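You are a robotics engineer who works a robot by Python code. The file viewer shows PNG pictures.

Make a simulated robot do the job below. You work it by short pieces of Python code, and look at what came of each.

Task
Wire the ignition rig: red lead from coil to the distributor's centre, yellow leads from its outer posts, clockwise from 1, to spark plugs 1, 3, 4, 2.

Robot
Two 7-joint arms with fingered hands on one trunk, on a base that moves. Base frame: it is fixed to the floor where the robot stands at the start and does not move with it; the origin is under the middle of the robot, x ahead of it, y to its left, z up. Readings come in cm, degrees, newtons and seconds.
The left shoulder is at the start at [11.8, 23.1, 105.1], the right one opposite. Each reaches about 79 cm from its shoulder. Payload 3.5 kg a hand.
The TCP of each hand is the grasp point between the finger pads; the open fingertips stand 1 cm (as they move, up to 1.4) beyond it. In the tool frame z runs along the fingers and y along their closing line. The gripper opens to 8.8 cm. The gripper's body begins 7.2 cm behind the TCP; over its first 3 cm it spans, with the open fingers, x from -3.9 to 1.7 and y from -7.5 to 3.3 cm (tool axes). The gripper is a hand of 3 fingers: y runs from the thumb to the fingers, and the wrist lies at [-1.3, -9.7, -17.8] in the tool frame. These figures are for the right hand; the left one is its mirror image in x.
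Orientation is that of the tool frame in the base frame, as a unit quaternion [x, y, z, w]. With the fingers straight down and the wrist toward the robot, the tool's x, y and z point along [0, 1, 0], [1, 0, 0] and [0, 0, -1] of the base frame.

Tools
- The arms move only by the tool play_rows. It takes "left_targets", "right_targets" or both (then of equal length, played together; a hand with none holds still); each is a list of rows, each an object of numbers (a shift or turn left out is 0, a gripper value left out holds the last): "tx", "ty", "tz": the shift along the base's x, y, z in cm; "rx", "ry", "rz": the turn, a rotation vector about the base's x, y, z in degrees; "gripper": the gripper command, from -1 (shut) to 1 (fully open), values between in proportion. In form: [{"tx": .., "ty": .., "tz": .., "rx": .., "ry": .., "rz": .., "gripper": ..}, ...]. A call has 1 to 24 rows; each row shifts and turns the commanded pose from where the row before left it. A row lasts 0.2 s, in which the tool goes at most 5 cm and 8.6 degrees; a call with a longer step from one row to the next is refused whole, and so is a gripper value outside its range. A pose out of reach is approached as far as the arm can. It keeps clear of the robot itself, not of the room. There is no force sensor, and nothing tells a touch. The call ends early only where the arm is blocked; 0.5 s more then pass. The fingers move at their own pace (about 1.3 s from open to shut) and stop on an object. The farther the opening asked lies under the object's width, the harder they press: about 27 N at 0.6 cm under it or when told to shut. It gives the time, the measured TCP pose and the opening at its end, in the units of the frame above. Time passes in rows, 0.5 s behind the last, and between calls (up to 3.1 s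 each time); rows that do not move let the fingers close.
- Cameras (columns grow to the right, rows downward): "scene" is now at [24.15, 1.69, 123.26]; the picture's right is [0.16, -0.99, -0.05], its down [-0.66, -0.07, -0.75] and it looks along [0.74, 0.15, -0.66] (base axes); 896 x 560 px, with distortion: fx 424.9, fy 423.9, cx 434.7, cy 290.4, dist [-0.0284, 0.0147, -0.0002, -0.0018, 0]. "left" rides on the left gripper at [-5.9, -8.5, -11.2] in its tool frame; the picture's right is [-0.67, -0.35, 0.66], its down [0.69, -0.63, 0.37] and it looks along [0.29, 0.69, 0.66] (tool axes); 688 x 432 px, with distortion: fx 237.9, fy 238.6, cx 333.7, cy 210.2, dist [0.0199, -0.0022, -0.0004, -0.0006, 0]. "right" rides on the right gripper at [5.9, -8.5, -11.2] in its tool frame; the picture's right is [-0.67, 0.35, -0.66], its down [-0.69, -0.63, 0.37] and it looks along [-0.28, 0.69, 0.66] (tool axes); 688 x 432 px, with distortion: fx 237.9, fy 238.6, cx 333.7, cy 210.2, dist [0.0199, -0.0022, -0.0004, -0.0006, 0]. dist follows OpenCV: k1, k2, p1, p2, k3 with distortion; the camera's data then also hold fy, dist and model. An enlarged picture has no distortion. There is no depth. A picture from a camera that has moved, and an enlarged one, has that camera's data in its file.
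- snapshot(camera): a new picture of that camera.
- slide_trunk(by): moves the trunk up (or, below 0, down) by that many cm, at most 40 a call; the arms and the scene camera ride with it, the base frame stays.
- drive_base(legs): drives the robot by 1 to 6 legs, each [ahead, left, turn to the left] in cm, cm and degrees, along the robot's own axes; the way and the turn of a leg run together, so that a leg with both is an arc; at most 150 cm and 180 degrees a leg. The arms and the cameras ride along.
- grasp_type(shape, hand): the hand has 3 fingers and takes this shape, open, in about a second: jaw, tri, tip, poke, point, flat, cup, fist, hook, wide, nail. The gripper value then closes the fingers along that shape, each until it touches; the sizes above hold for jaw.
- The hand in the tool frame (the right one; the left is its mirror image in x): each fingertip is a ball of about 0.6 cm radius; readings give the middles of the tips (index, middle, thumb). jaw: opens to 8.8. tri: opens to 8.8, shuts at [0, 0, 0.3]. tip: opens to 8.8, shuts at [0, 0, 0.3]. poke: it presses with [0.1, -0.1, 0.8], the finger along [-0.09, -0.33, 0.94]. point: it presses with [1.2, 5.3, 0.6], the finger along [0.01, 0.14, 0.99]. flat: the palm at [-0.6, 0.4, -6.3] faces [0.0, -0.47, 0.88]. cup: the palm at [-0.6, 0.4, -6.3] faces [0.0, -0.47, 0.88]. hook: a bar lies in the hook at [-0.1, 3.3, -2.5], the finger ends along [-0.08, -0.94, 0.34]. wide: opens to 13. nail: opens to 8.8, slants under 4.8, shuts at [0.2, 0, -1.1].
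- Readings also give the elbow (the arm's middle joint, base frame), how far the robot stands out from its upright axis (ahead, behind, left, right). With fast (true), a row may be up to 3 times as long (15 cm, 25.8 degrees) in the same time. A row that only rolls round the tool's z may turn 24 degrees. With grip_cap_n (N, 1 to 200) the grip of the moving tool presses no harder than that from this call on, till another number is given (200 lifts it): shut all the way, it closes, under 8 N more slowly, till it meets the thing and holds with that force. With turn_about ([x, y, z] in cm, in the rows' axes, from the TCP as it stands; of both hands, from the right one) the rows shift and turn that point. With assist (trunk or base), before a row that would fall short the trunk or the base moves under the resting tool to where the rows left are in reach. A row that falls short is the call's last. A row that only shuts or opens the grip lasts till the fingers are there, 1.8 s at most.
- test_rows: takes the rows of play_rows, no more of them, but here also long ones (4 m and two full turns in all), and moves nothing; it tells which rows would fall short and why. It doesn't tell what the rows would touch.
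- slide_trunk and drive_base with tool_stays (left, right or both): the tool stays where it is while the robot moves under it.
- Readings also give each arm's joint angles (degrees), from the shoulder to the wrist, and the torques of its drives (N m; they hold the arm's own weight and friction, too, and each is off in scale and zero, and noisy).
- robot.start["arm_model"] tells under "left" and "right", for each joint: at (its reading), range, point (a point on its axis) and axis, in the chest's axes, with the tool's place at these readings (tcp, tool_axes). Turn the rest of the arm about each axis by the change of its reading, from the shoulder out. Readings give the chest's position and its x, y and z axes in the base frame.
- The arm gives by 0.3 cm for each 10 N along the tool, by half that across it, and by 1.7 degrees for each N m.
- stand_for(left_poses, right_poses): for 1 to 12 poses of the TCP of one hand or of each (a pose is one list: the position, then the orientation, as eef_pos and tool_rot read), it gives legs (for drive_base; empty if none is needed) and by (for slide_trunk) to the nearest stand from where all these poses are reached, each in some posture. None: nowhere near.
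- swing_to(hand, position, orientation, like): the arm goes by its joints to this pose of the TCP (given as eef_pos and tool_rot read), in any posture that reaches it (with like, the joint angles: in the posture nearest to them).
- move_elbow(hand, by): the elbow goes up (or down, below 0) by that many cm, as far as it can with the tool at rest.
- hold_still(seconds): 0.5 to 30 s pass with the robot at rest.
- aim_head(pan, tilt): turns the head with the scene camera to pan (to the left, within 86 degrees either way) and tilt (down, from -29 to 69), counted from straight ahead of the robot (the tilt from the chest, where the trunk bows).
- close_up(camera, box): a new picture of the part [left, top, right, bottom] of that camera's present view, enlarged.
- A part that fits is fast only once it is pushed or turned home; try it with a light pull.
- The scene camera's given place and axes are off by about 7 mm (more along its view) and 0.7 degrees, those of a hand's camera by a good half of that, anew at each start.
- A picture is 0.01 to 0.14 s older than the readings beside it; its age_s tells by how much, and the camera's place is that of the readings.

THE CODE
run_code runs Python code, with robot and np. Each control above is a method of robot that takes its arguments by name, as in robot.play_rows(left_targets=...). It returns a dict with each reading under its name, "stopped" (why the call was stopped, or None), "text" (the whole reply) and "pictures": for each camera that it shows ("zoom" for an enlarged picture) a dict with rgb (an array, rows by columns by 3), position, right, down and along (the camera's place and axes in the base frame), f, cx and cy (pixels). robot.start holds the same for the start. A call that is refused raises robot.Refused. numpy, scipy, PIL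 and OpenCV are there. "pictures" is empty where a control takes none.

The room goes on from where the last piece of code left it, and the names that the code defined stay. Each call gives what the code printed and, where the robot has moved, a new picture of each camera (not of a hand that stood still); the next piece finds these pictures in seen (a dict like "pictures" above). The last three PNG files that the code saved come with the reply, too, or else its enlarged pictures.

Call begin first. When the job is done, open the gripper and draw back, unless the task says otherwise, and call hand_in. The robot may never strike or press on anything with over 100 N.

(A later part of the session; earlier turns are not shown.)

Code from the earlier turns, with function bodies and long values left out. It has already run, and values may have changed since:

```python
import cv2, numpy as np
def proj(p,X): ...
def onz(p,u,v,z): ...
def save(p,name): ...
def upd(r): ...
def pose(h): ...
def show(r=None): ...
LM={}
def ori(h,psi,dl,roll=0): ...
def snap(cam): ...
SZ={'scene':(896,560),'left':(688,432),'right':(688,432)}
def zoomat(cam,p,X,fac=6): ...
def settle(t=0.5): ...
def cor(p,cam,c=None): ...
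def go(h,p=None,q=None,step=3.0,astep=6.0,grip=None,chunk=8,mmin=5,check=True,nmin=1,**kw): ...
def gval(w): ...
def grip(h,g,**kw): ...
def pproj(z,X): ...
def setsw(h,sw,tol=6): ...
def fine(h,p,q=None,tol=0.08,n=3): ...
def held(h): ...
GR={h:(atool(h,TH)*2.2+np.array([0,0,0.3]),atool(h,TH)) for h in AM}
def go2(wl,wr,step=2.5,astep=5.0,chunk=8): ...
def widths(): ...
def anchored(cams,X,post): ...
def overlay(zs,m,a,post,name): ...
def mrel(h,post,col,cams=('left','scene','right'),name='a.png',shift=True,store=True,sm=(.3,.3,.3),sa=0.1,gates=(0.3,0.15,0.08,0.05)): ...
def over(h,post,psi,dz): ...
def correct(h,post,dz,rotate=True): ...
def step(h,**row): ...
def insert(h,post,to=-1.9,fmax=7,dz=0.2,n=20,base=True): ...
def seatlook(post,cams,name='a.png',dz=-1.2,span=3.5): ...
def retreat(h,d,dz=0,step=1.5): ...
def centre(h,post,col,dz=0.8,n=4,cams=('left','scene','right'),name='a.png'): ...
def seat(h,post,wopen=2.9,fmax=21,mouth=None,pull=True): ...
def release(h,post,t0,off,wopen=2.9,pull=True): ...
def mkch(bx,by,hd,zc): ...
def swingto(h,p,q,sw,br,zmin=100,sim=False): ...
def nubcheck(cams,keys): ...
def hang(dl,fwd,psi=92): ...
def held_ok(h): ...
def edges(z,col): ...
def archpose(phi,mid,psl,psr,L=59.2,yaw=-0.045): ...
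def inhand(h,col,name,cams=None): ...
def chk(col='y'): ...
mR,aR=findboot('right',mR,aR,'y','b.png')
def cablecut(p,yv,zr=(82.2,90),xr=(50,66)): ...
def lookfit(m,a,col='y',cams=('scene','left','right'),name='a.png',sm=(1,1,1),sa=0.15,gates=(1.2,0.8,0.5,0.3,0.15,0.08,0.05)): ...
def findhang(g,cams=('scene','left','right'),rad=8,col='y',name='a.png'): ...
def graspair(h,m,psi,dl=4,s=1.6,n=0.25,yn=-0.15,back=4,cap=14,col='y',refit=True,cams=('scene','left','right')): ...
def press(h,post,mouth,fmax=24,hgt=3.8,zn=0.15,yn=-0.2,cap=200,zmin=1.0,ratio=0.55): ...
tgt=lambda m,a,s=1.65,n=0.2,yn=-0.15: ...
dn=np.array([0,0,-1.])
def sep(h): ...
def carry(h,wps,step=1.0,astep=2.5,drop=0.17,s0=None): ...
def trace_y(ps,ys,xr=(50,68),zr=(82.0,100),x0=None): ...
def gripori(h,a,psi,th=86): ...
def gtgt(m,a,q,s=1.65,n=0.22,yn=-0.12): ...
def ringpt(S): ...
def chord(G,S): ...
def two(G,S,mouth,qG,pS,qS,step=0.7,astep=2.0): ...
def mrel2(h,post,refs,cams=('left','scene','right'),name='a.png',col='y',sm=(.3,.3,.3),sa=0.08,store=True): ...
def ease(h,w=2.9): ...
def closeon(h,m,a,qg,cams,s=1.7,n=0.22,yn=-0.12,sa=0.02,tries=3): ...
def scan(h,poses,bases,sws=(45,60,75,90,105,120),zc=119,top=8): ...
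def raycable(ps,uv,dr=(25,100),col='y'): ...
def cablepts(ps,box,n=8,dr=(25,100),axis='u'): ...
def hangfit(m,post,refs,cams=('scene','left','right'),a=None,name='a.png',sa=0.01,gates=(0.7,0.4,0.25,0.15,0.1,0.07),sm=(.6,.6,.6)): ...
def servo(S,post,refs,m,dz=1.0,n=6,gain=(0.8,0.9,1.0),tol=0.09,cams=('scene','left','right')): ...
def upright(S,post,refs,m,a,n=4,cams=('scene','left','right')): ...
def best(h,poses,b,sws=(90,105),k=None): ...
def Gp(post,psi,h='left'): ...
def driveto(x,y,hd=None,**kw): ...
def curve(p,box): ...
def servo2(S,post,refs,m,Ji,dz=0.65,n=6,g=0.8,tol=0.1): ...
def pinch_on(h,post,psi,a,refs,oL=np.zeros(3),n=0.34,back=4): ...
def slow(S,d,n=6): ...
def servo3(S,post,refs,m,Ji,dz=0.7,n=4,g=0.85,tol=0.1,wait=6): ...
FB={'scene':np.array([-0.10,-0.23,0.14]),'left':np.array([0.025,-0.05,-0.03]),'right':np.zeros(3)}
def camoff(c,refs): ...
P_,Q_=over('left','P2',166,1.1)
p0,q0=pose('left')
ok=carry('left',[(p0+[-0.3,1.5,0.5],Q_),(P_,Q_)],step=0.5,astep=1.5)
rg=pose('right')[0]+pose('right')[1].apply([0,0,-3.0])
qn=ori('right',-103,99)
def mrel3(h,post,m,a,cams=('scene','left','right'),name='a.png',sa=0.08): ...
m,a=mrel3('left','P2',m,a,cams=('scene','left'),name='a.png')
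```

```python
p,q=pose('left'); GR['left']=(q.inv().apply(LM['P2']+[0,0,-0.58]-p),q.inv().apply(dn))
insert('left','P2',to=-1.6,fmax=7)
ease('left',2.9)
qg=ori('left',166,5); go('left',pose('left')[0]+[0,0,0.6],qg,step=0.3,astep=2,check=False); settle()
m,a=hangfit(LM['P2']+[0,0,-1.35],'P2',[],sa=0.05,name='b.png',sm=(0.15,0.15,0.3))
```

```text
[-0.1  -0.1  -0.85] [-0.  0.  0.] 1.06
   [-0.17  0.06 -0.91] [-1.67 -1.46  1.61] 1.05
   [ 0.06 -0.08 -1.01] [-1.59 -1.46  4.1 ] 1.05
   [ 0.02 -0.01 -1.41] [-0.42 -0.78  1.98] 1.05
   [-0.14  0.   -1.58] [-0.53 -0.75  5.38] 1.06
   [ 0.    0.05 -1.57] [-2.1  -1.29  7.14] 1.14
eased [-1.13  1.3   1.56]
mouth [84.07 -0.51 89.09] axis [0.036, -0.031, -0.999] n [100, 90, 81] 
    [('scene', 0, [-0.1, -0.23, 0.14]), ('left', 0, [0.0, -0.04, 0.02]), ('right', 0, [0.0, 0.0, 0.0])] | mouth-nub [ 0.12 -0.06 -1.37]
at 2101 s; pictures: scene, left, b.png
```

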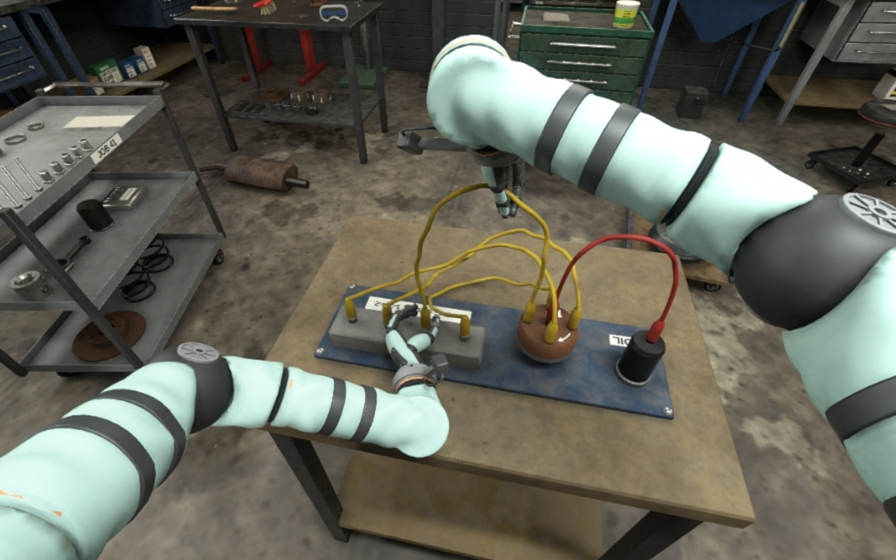

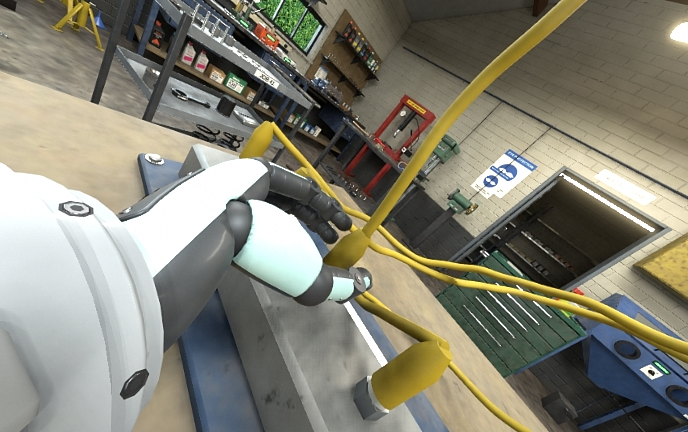

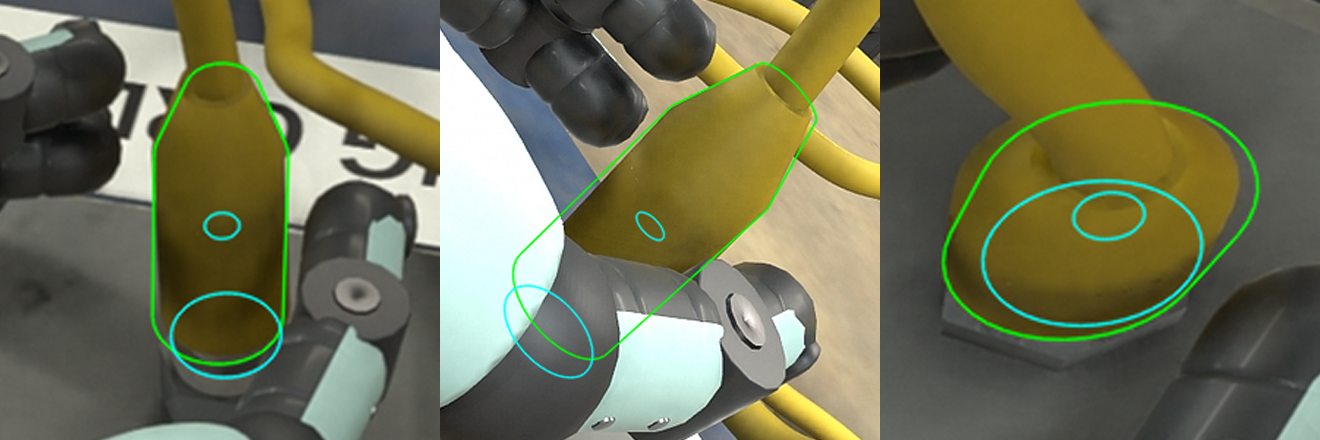

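```python
t0,off=press('left','P2',-1.35,zn=0.27,yn=-0.2,fmax=22,hgt=3.8,ratio=0.6)
```

```text
fine [-0.07 -0.02  0.06]
0.62 [[-0.83, 0.54, 0.3], [0.72, 1.08, 0.37], [-0.05, -1.01, 0.23]] [ 0.05 -0.18  1.24]
   [0.08 0.15 2.47] [0.68 0.21 9.85] side y,z -0.4 -0.6 0.61
   [0.11 0.12 2.22] [ 1.55 -0.91 10.3 ] side y,z 0.5 -1.7 0.42
   [0.02 0.05 2.34] [ 0.58 -0.37 12.65] side y,z 0.2 -0.7 0.41
   [0.04 0.01 2.3 ] [ 2.12 -0.37 15.81] side y,z -0.2 -2.1 0.41
   [0.15 0.09 2.2 ] [ 1.45 -1.4  18.66] side y,z 1.0 -1.7 0.41
   [0.12 0.   2.03] [ 3.37 -1.4  19.3 ] side y,z 0.5 -3.6 0.41
   [0.06 0.02 1.63] [ 3.1  -0.23 20.65] side y,z -0.5 -3.1 0.37
   [0.15 0.09 1.85] [ 1.94 -1.51 24.75] side y,z 1.0 -2.2 0.34
at 2114 s; pictures: scene, left
```

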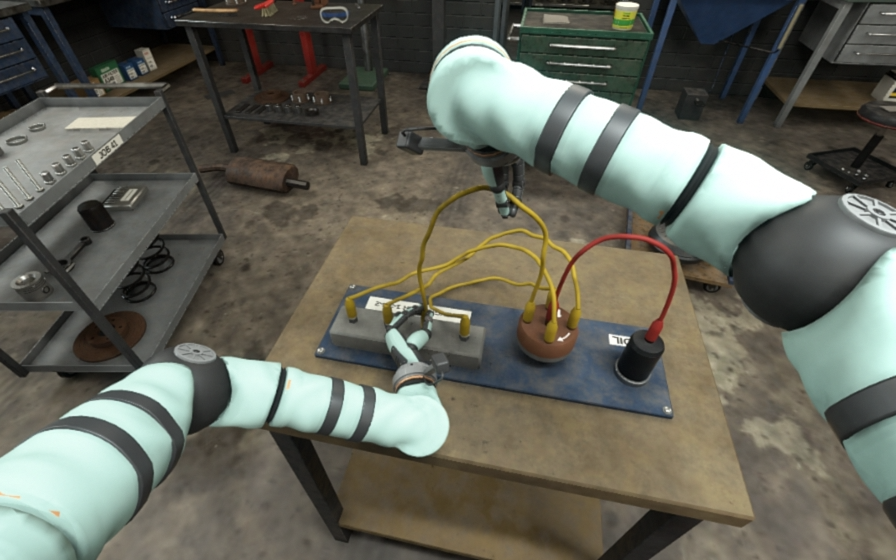

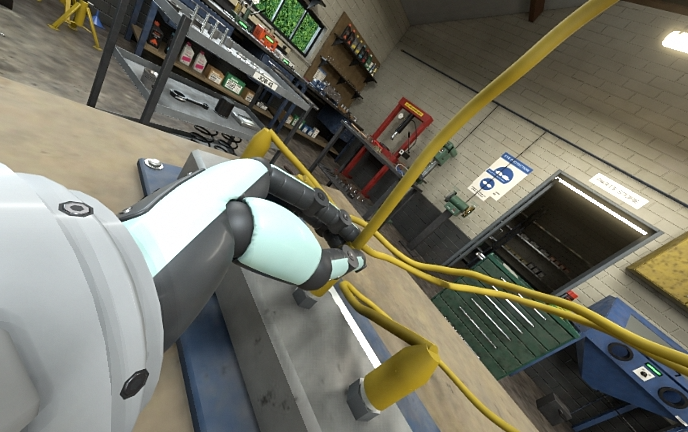

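```python
release('left','P2',t0,off,wopen=2.9)
go('left',pose('left')[0]+[0,0,0.3],check=False); retreat('left',4.0,dz=0.6,step=1.0); go('left',pose('left')[0]+[1.5,-0.5,2.0],step=1); settle()
seatlook('P2',('scene','left','right'),name='a.png',dz=-1.2,span=4.5)
m,a=hangfit(LM['P2']+[0,0,-1.8],'P2',[],sa=0.05,name='b.png',cams=('scene','left'))
```

```text
pull [-0.03  0.09  2.02] [ 3.88  1.78 -6.29]
mouth [84.22 -0.34 88.52] axis [0.114, 0.052, -0.992] n [101, 135] 
    [('scene', 0, [-0.1, -0.23, 0.14]), ('left', 0, [0.0, -0.04, 0.02])] | mouth-nub [ 0.27  0.1  -1.94]
at 2124 s; pictures: scene, left, a.png, b.png
```

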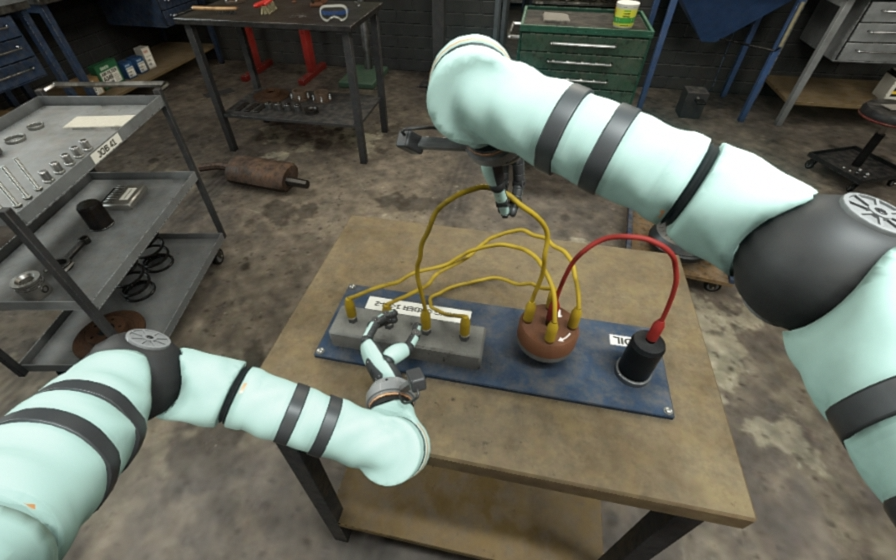

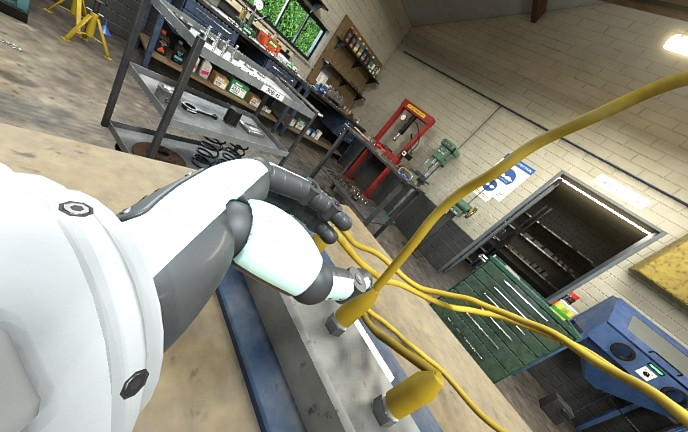

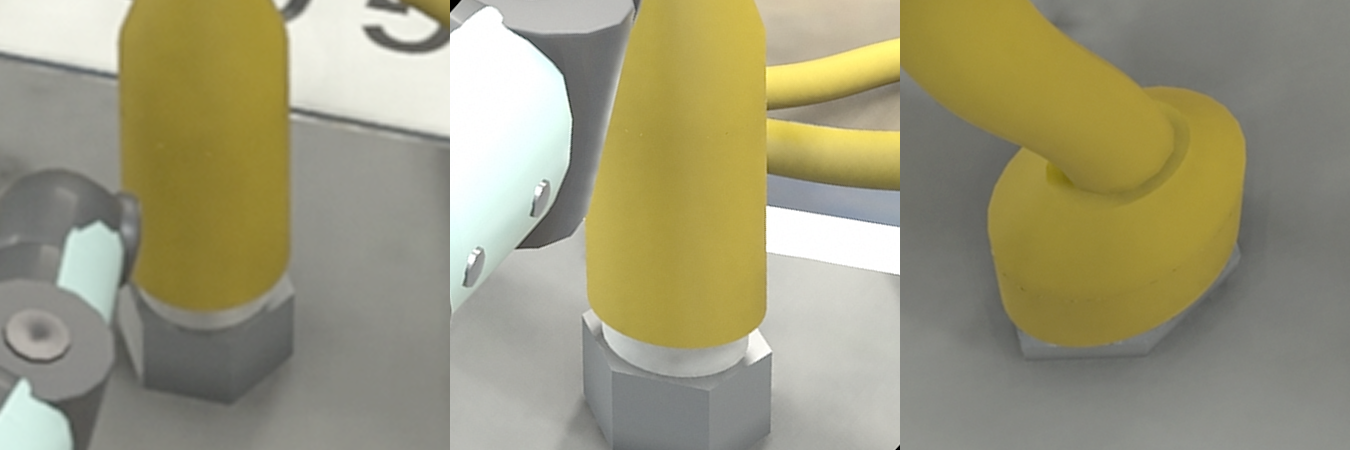

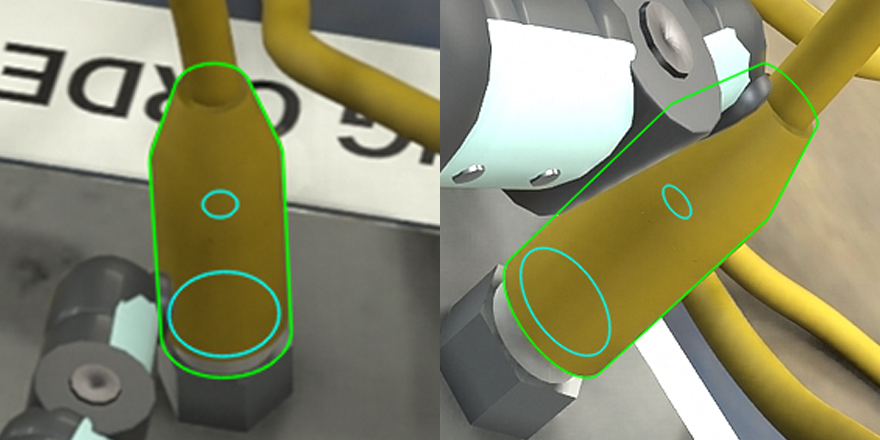

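```python
retreat('left',5,dz=2); go('left',[97,-10,101],ori('left',155,4))
grip('right',gval(6.0),grip_cap_n=14); settle(1.5)
p,q=pose('right'); go('right',p-q.apply([0,0,1])*10,step=0.8); settle(2); show()
```

```text
left [ 96.97  -9.99 101.  ] x [ 0.06 -0.02 -1.  ] y [-0.42 -0.91 -0.01] z [-0.9   0.42 -0.07] w 2.97 q [62.0, 64.9, -107.2, 129.8, 103.3, 118.8, -9.7] elb [120.44, -31.74, 118.2]
right [ 82.06   8.99 123.34] x [-0.22 -0.96 -0.15] y [-0.97  0.23  0.  ] z [ 0.03  0.15 -0.99] w 5.72 q [108.7, 12.7, -59.1, 48.3, 99.8, -130.0, 111.3] elb [105.31, 28.75, 132.59]
t 2135.4 base [139.7, 16.77, -174.8] chest [140.67, 16.66, 123.03] trunk [-30.6, 14.9] out [64.0, 24.8, 54.0, 30.5]
at 2135 s; pictures: scene, right, left
```

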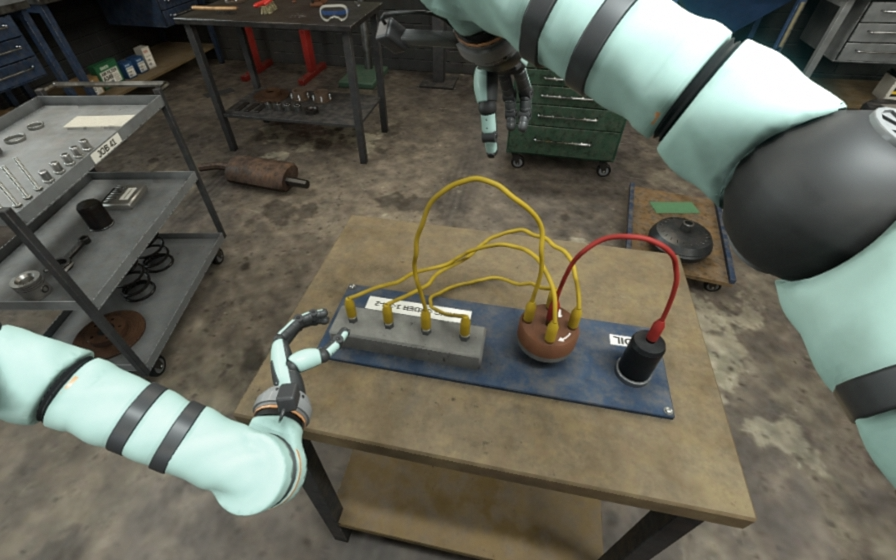

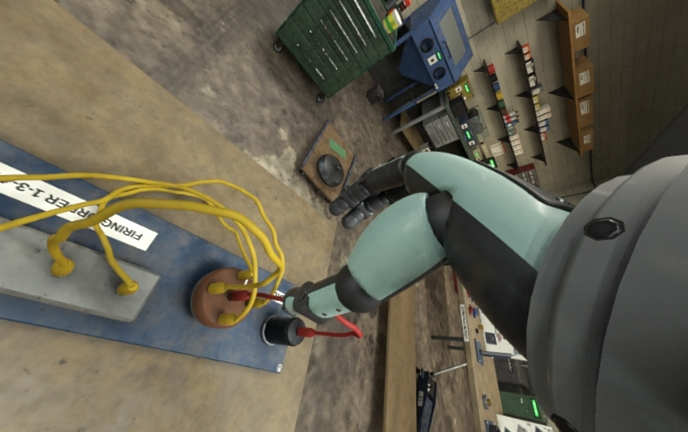

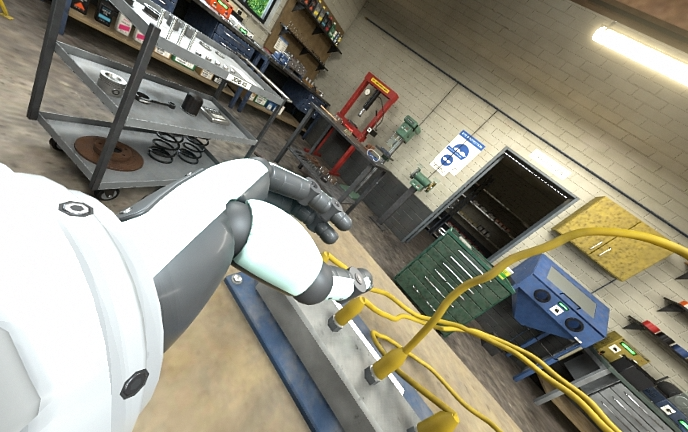

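```python
go('right',[93,18,126],ori('right',-95,92),step=2)
def sheet2(keys,cam,name,span=4.2):
    ims=[]
    p=cor(snap(cam),cam); W,H=SZ[cam]
    for k in keys:
        X=LM[k]+[0,0,-1.4]; u,v=proj(p,X)
        if not(5<u<W-5 and 5<v<H-5): print(k,'out of view'); continue
        z=cor(zoomat(cam,p,X,6),cam); uv=pproj(z,X); up=pproj(z,X+[0,0,1])-uv; an=np.degrees(np.arctan2(up[0],-up[1]))
        sc=320/(span*z['f']/((X-z['position'])@z['along']))
        A=cv2.getRotationMatrix2D((float(uv[0]),float(uv[1])),an,sc); A[:,2]+=np.array([160,160])-uv
        im=cv2.warpAffine(z['rgb'],A,(320,320),flags=cv2.INTER_CUBIC); im=(255*(im/255.)**0.7).astype(np.uint8)
        cv2.putText(im,k,(6,26),cv2.FONT_HERSHEY_SIMPLEX,0.9,(0,0,255),2); ims.append(im)
    while len(ims)>4 and len(ims)%3: ims.append(np.zeros((320,320,3),np.uint8))
    save(np.hstack(ims) if len(ims)<=4 else np.vstack([np.hstack(ims[i:i+3]) for i in range(0,len(ims),3)]),name)
go('left',[95,-12,94],ori('left',160,4),step=2); settle()
sheet2(['P4','P3','P2','P1'],'left','a.png')
go('left',[97,2,97],ori('left',150,4),step=2); go('left',[93,15,96],ori('left',143,4),step=2); settle()
sheet2(['DR','D1','DC','DB','DL','C'],'left','b.png')
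upd(robot.aim_head(pan=-3,tilt=42)); settle()
sheet2(['DR','D1','DC','DB','DL','C'],'scene','c.png')
```

```text
P1 out of view
at 2146 s; pictures: scene, right, left, a.png, b.png, c.png
```

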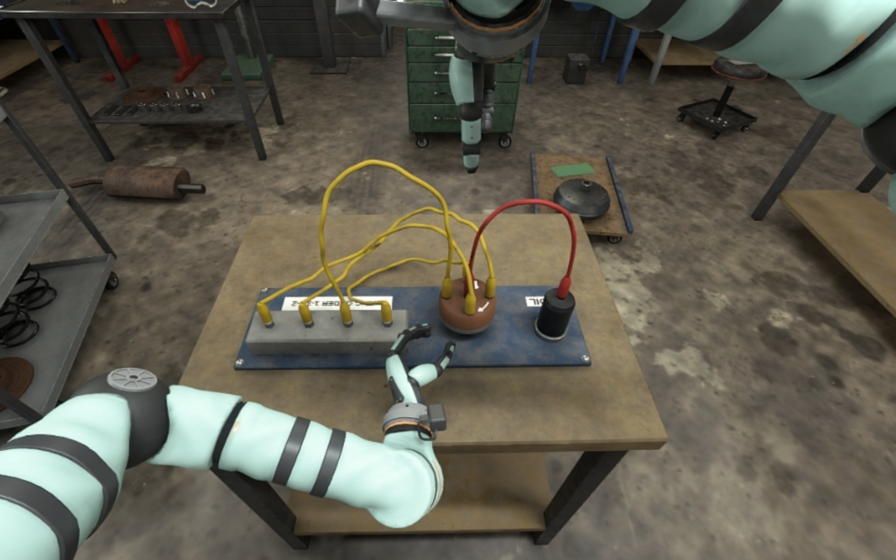

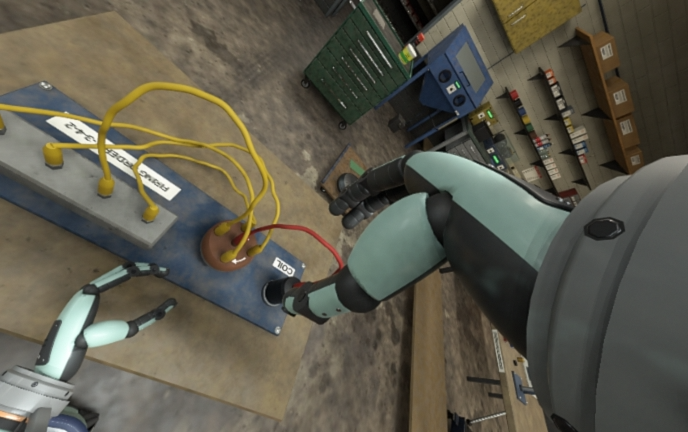

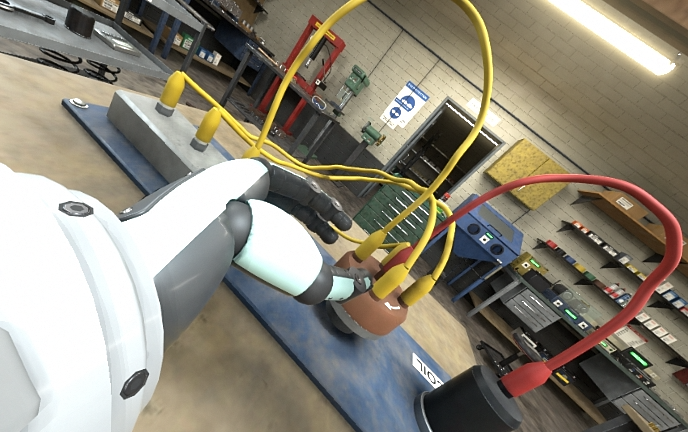

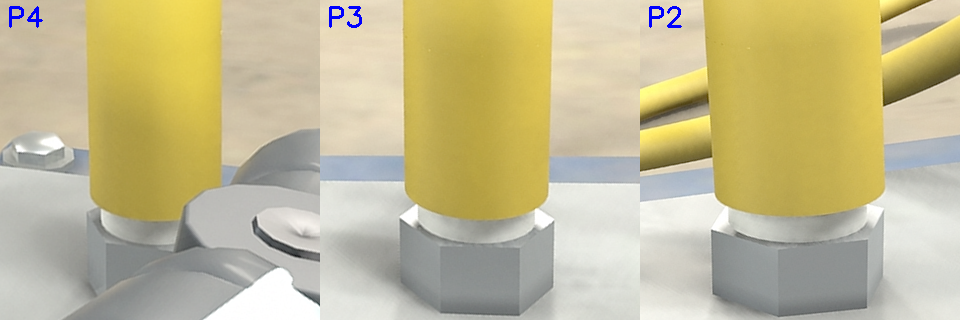

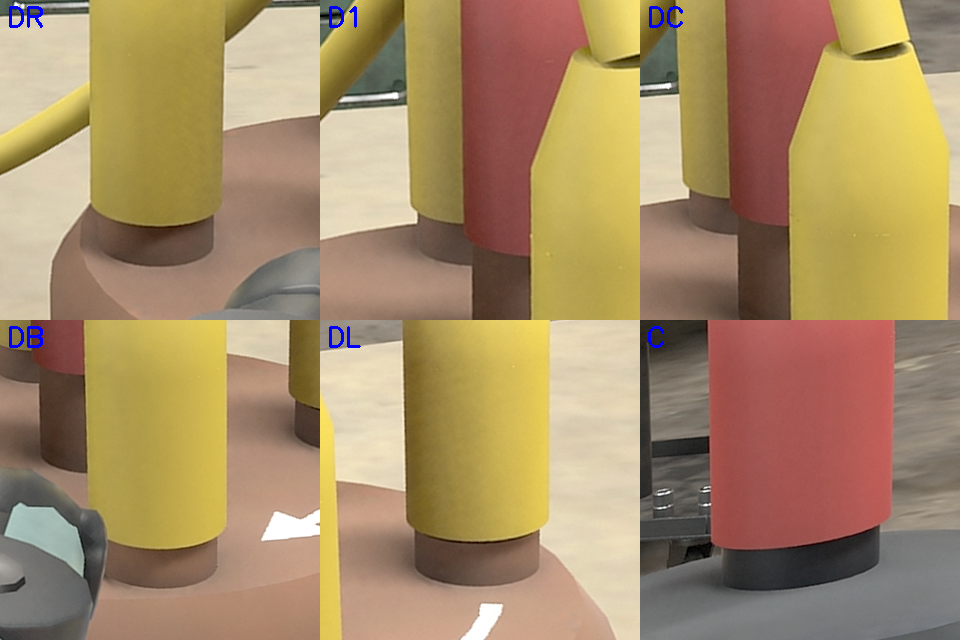

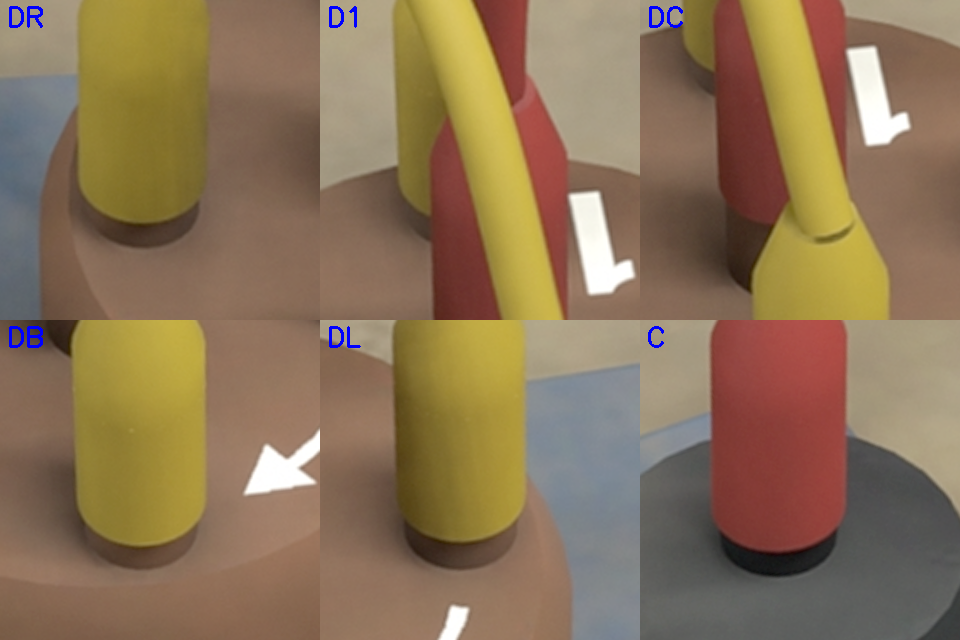

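```python
p=cor(snap('scene'),'scene'); z=cor(zoomat('scene',p,LM['DC']+[0,0,-2],6),'scene'); save(z,'c.png')
w=(z['rgb'].min(2)>215).astype(np.uint8); n,L,st,cen=cv2.connectedComponentsWithStats(w)
for i in range(1,n):
    if 150<st[i,4]<6000:
        X=onz(z,cen[i,0],cen[i,1],90.2); print(st[i,4],X,{k:round(float(np.linalg.norm((X-LM[k])[:2])),1) for k in('D1','DL','DB','DR')})
go('left',[91,21,94.5],ori('left',140,4),step=1.5); settle()
m,a=hangfit(LM['DL']+[0,0,-1.85],'DL',[],sa=0.05,name='b.png',cams=('scene','left'),sm=(.1,.1,.2),gates=(0.25,0.15,0.1,0.07))
sheet2(['DL','DB','DC','C'],'left','b.png',span=3.0)
go('left',[96,12,98],ori('left',145,4),step=2); go('left',[95,-2,95],ori('left',152,4),step=2); settle()
sheet2(['P1','P2','D1','DC'],'left','a.png')
```

```text
571 [76.38 21.45 90.2 ] {'D1': 1.6, 'DL': 3.7, 'DB': 6.8, 'DR': 5.9}
3822 [79.94 31.29 90.2 ] {'D1': 12.1, 'DL': 7.5, 'DB': 11.4, 'DR': 14.8}
691 [81.75 22.43 90.2 ] {'D1': 6.5, 'DL': 2.9, 'DB': 2.5, 'DR': 6.4}
mouth [79.19 23.87 90.74] axis [0.067, -0.016, -0.998] n [96, 165] 
    [('scene', 0, [-0.1, -0.23, 0.14]), ('left', 0, [0.0, -0.04, 0.02])] | mouth-nub [-0.02  0.01 -1.94]
at 2152 s; pictures: scene, left, c.png, b.png, a.png
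```

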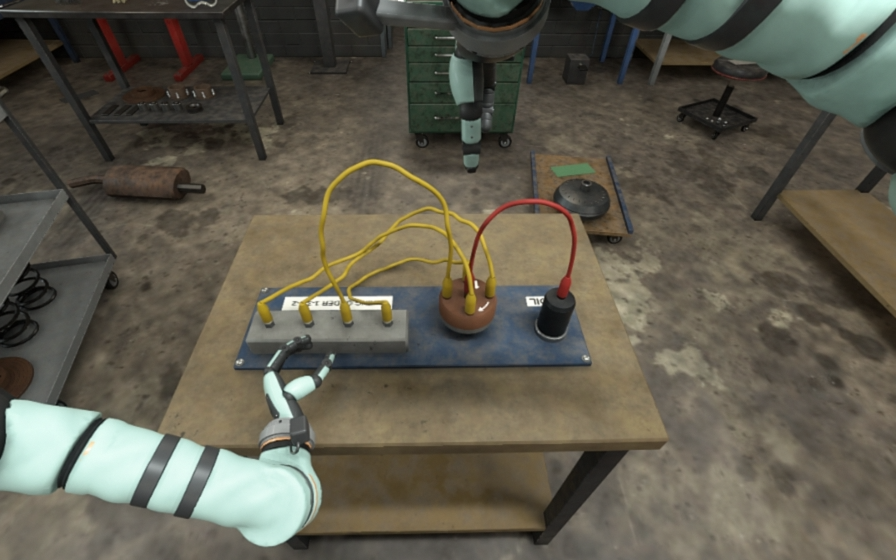

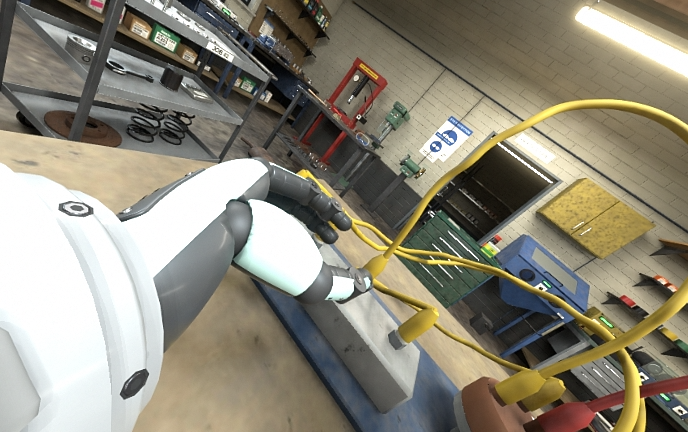

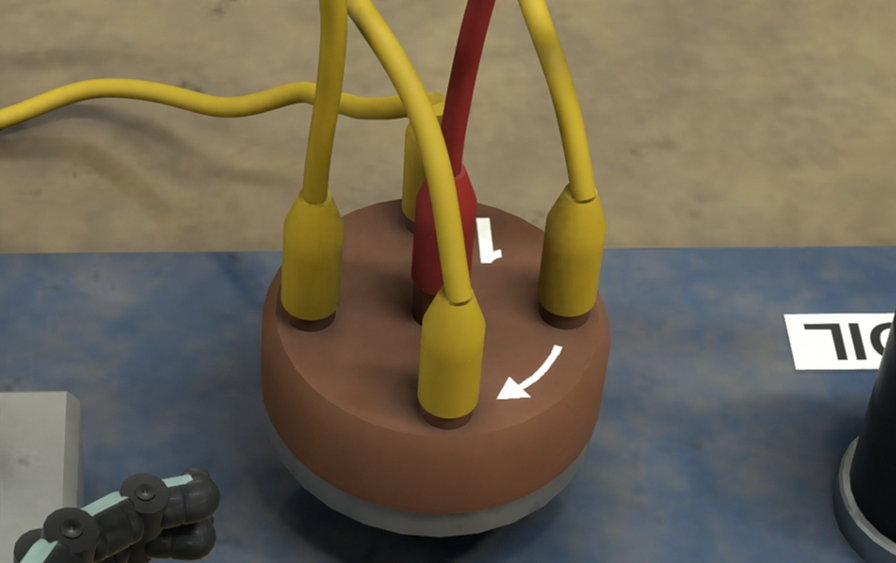

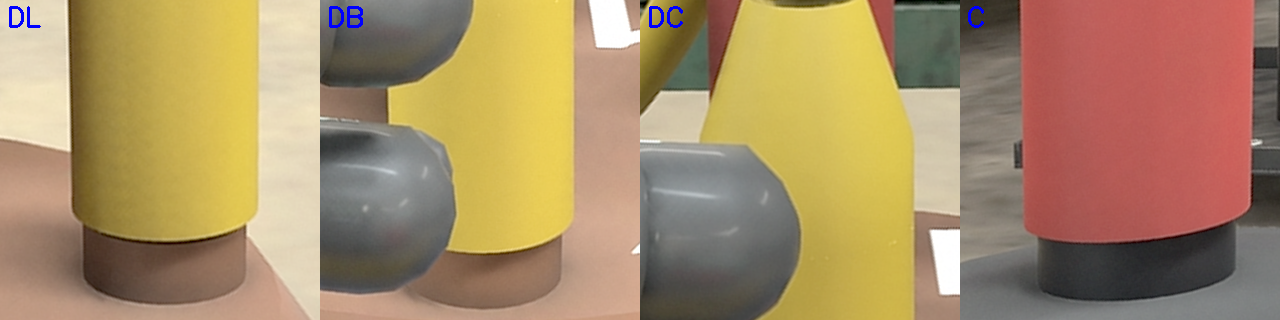

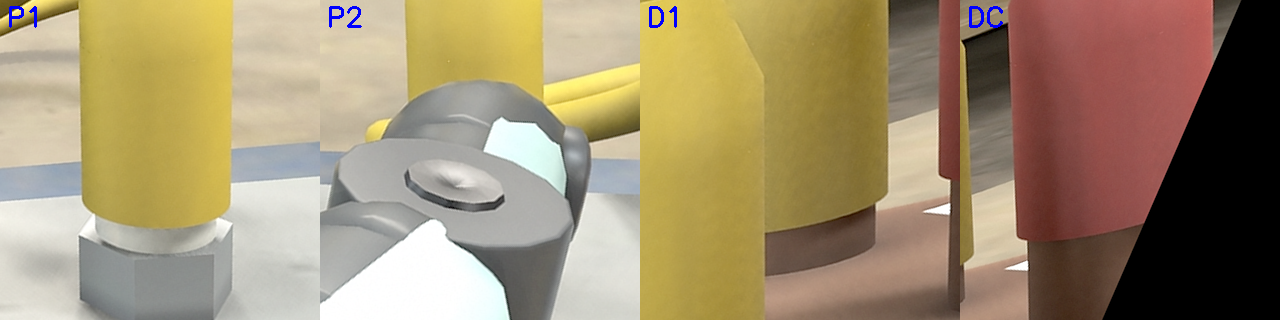

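```python
go('left',[99,-16,106],ori('left',148,4))
for b in [(137,30,185,123),(137,34,185,123),(140,32,185,123),(140,36,185,123)]:
    print(b,[best('right',Gp('DL',p,'right'),b,k=1) for p in (222,226)])
upd(robot.aim_head(pan=-60,tilt=45)); p=cor(snap('scene'),'scene'); save(p,'a.png'); show()
```

```text
(137, 30, 185, 123) [(40, 90), (41, 90)]
(137, 34, 185, 123) [(33, 90), (36, 90)]
(140, 32, 185, 123) [(35, 90), (37, 90)]
(140, 36, 185, 123) [(27, 90), (30, 90)]
left [ 99.07 -15.93 106.17] x [ 0.07 -0.04 -1.  ] y [-0.53 -0.85 -0.  ] z [-0.85  0.53 -0.08] w 2.97 q [71.3, 87.2, -116.8, 137.4, 107.2, 94.0, 10.0] elb [127.65, -36.44, 126.08]
right [ 93.01  17.95 126.16] x [-0.08 -1.   -0.04] y [-1.    0.08 -0.  ] z [ 0.01  0.04 -1.  ] w 5.71 q [106.1, 44.0, -59.2, 101.3, 125.9, -136.6, 135.2] elb [105.04, 45.15, 135.79]
t 2155.0 base [139.7, 16.77, -174.8] chest [140.82, 16.58, 122.92] trunk [-30.6, 14.9] out [52.5, 24.8, 59.1, 37.5]
at 2155 s; pictures: scene, left, a.png
```

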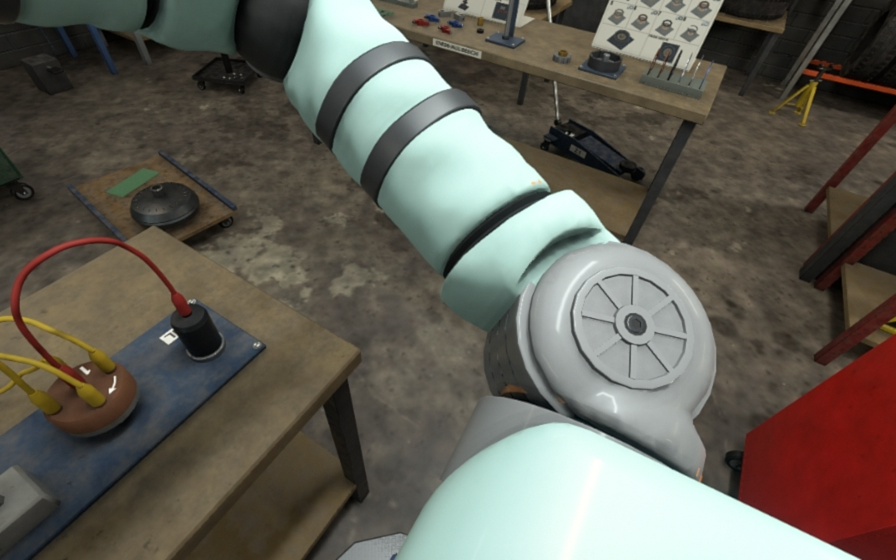

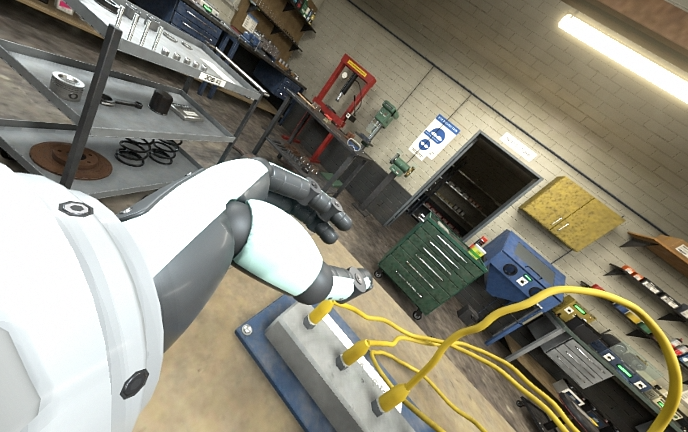

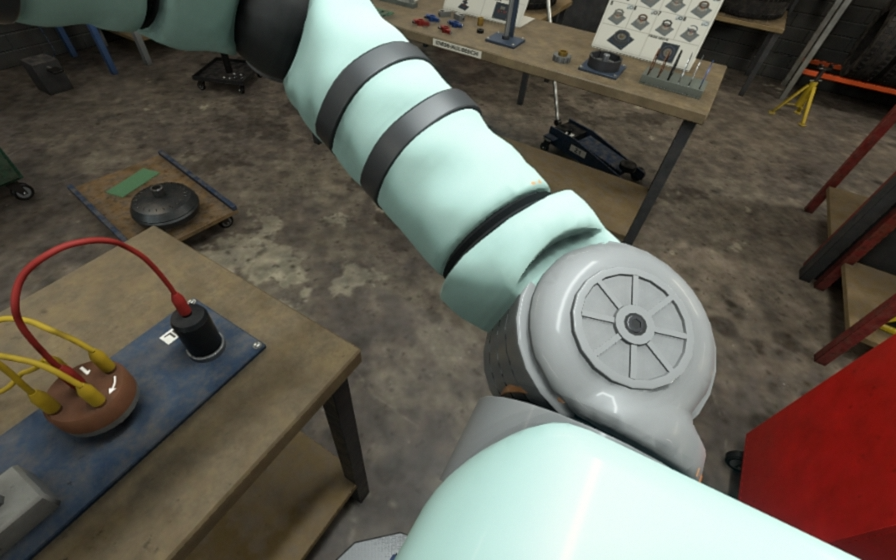

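```python
print(onz(p,735,465,3),onz(p,748,433,12),onz(p,740,495,12))
upd(robot.aim_head(pan=-86,tilt=40)); p=cor(snap('scene'),'scene'); save(p,'a.png')
```

```text
[194.6  128.61   3.  ] [192.56 136.51  12.  ] [193.55 112.76  12.  ]
at 2156 s; pictures: scene, a.png
```

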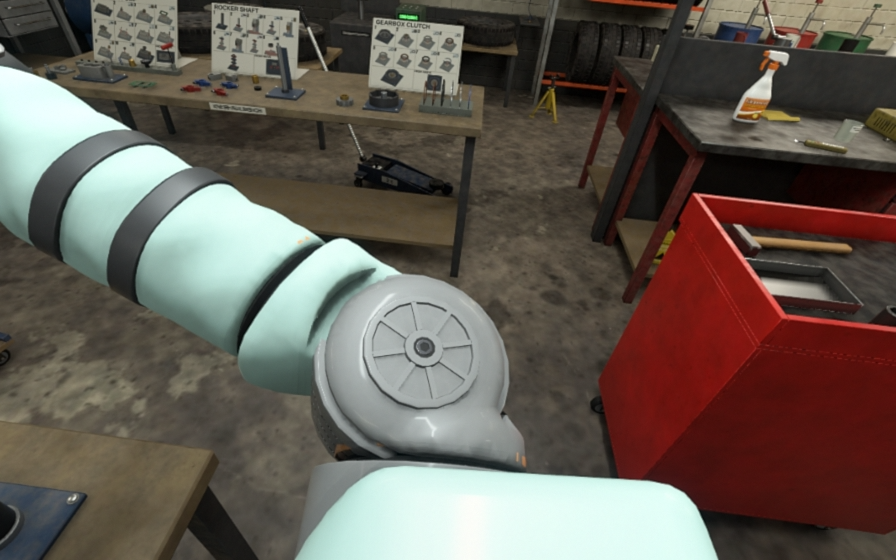

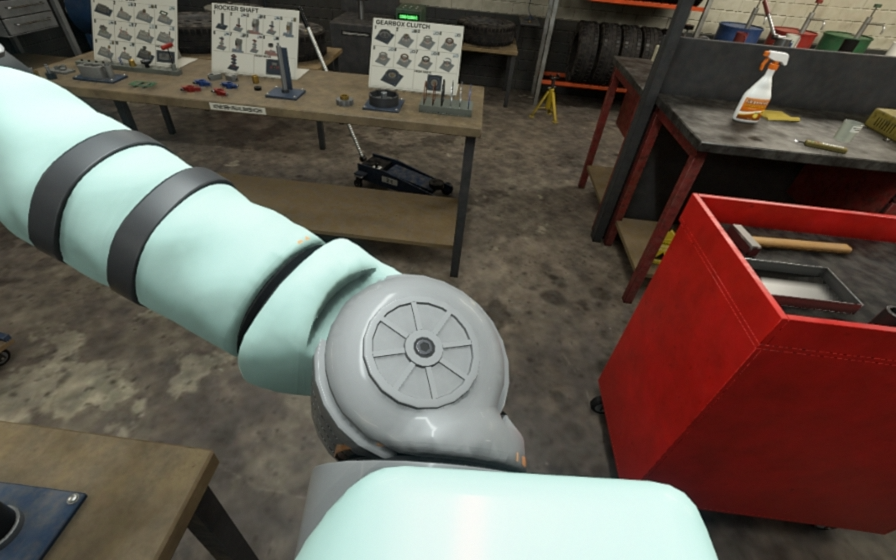

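```python
upd(robot.aim_head(pan=0,tilt=45))
driveto(138,29)
upd(robot.grasp_type(shape='tri',hand='right')); grip('right',gval(2.75),grip_cap_n=14)
go('right',[90,52,120],ori('right',-90,90))
swingto('right',[86,56,116],ori('right',225,4),92,+1,sim=True); show()
```

```text
base [138.05, 28.46, -174.9]
swing right [  9.  86. -16. 131. 155.  49.  -9.] tcp box [ 86.    38.46 115.99] [ 98.31  55.99 123.18]
left [ 97.58  -3.95 106.14] x [ 0.06 -0.04 -1.  ] y [-0.53 -0.85 -0.  ] z [-0.85  0.53 -0.07] w 2.97 q [74.0, 88.1, -118.8, 138.5, 107.7, 94.1, 10.0] elb [126.27, -23.94, 126.21]
right [ 90.09  51.89 119.89] x [-0. -1. -0.] y [-1.  0.  0.] z [-0.  0. -1.] w 2.71 q [65.5, 75.8, -27.6, 119.5, 113.2, -119.9, 98.2] elb [112.27, 75.56, 124.97]
t 2166.0 base [138.05, 28.46, -174.9] chest [139.06, 28.75, 122.32] trunk [-30.5, 15.0] out [50.9, 24.6, 59.0, 56.2]
at 2166 s; pictures: scene, right, left
```

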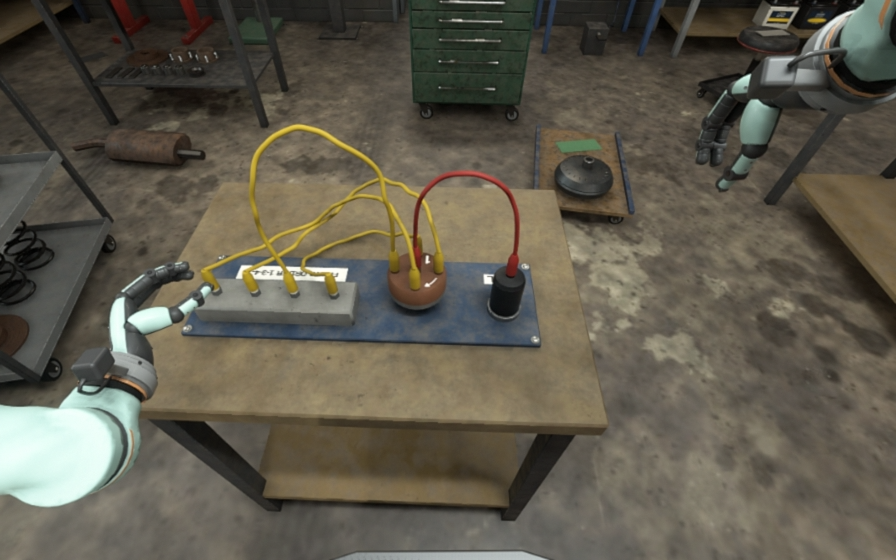

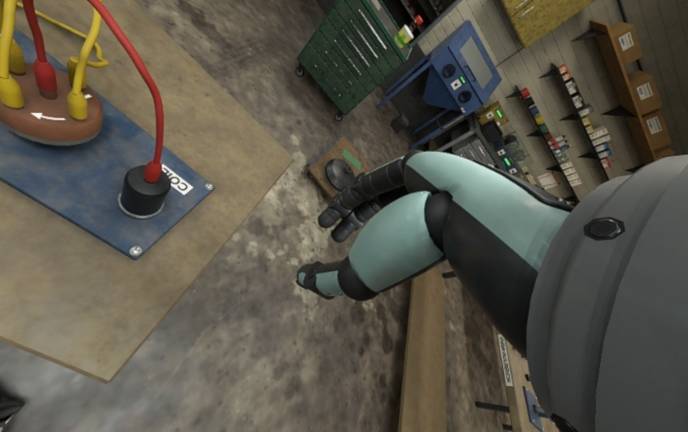

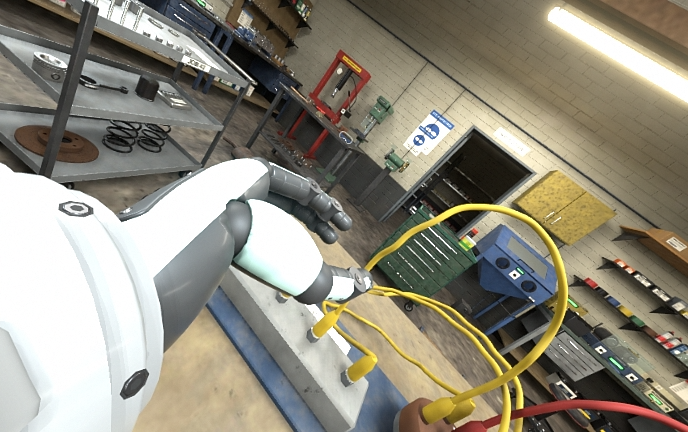

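```python
swingto('right',[86,56,116],ori('right',225,4),92,+1)
qL=ori('right',223,5); zL=qL.apply([0,0,1]); P=LM['DL']+[0,0,2.0]
go('right',[94,46,106],qL); setsw('right',92); go('right',P-13*zL+[0,0,2.0],qL,step=2); setsw('right',90); go('right',P-6*zL+[0,0,1.0],qL,step=1.5); settle()
mR,aR=lookfit(LM['DL']+[0,0,-1.9],[0.05,0,-1],'y',('right',),name='a.png',sm=(.15,.15,.15),sa=0.03,gates=(0.4,0.25,0.15,0.08,0.05)); print(mR-LM['DL']); show()
```

```text
swing right [  9.  86. -16. 131. 155.  49.  -9.] tcp box [ 86.    38.46 115.99] [ 98.31  55.99 123.18]
  -> [9.4, 87.9, -18.4, 131.3, 152.2, 49.6, -6.2]
Traceback (most recent call last):
  File "code298", line 4, in <module>
    go('right',[94,46,106],qL); setsw('right',92); go('right',P-13*zL+[0,0,2.0],qL,step=2); setsw('right',90); go('right',P-6*zL+[0,0,1.0],qL,step=1.5); settle()
    ~~^^^^^^^^^^^^^^^^^^^^^^^^
  File "code23", line 13, in go
    if c['m']<mmin or c['ez']<93 or c['jump']>40: raise Abort(f'precheck {h} m {c["m"]:.0f} ez {c["ez"]:.0f} jump {c["jump"]:.0f} q {c["q"]}')
                                                  ^^^^^^^^^^^^^^^^^^^^^^^^^^^^^^^^^^^^^^^^^^^^^^^^^^^^^^^^^^^^^^^^^^^^^^^^^^^^^^^^^^^^^^^^^^^^
Abort: precheck right m 2 ez 115 jump 10 q [ 35.36  73.72 -71.03 141.86 113.61  93.16 -18.06]
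at 2169 s; pictures: scene, right
```

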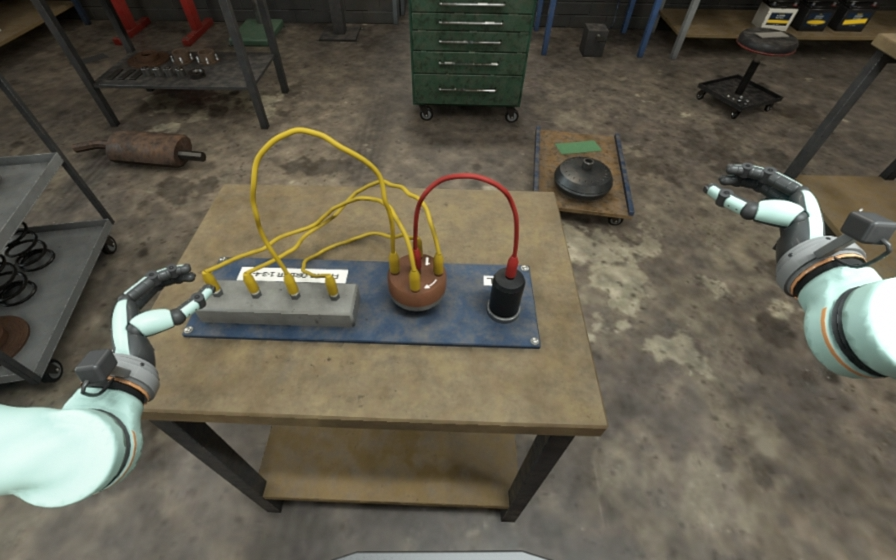

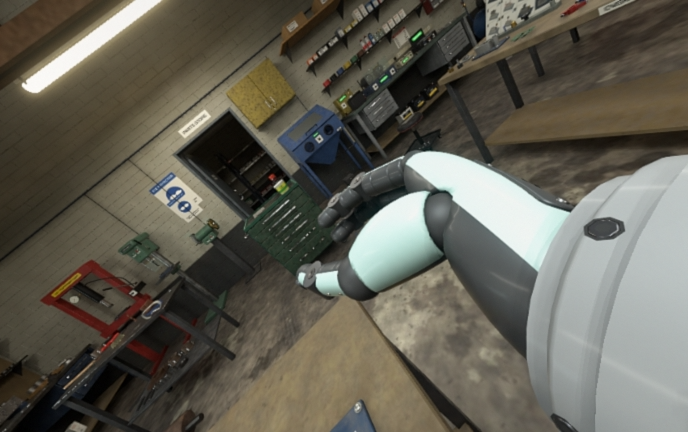

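```python
go('right',[89,50,102],qL); setsw('right',92); go('right',[91,40,98],qL,step=2); go('right',P-12*zL+[0,0,1.8],qL,step=2); setsw('right',90); go('right',P-6*zL+[0,0,1.0],qL,step=1.5); settle()
mR,aR=lookfit(LM['DL']+[0,0,-1.9],[0.05,0,-1],'y',('right',),name='a.png',sm=(.15,.15,.15),sa=0.03,gates=(0.4,0.25,0.15,0.08,0.05)); print(mR-LM['DL']); show()
```

```text
right sw 90 [20.3, 71.0, -52.9, 127.6, 118.5, 69.4, -6.4]
right sw 92 [59.9, 40.6, -95.1, 111.8, 112.5, 109.8, -16.5]
mouth [79.23 23.62 90.77] axis [0.011, 0.01, -1.0] n [169] 
[ 0.01 -0.24 -1.91]
left [ 97.66  -3.9  106.23] x [ 0.06 -0.04 -1.  ] y [-0.53 -0.85 -0.  ] z [-0.85  0.53 -0.07] w 2.97 q [74.8, 87.9, -119.8, 138.5, 107.5, 94.4, 10.2] elb [126.07, -23.81, 126.21]
right [83.73 27.88 96.27] x [-0.07 -0.06  1.  ] y [-0.68  0.74 -0.  ] z [-0.73 -0.67 -0.09] w 2.72 q [62.2, 32.3, -93.3, 98.4, 119.5, 102.7, -11.9] elb [105.0, 58.46, 109.52]
t 2178.2 base [138.05, 28.46, -174.9] chest [139.06, 28.83, 122.41] trunk [-29.9, 15.6] out [56.7, 24.6, 59.0, 39.4]
at 2178 s; pictures: scene, right, a.png
```

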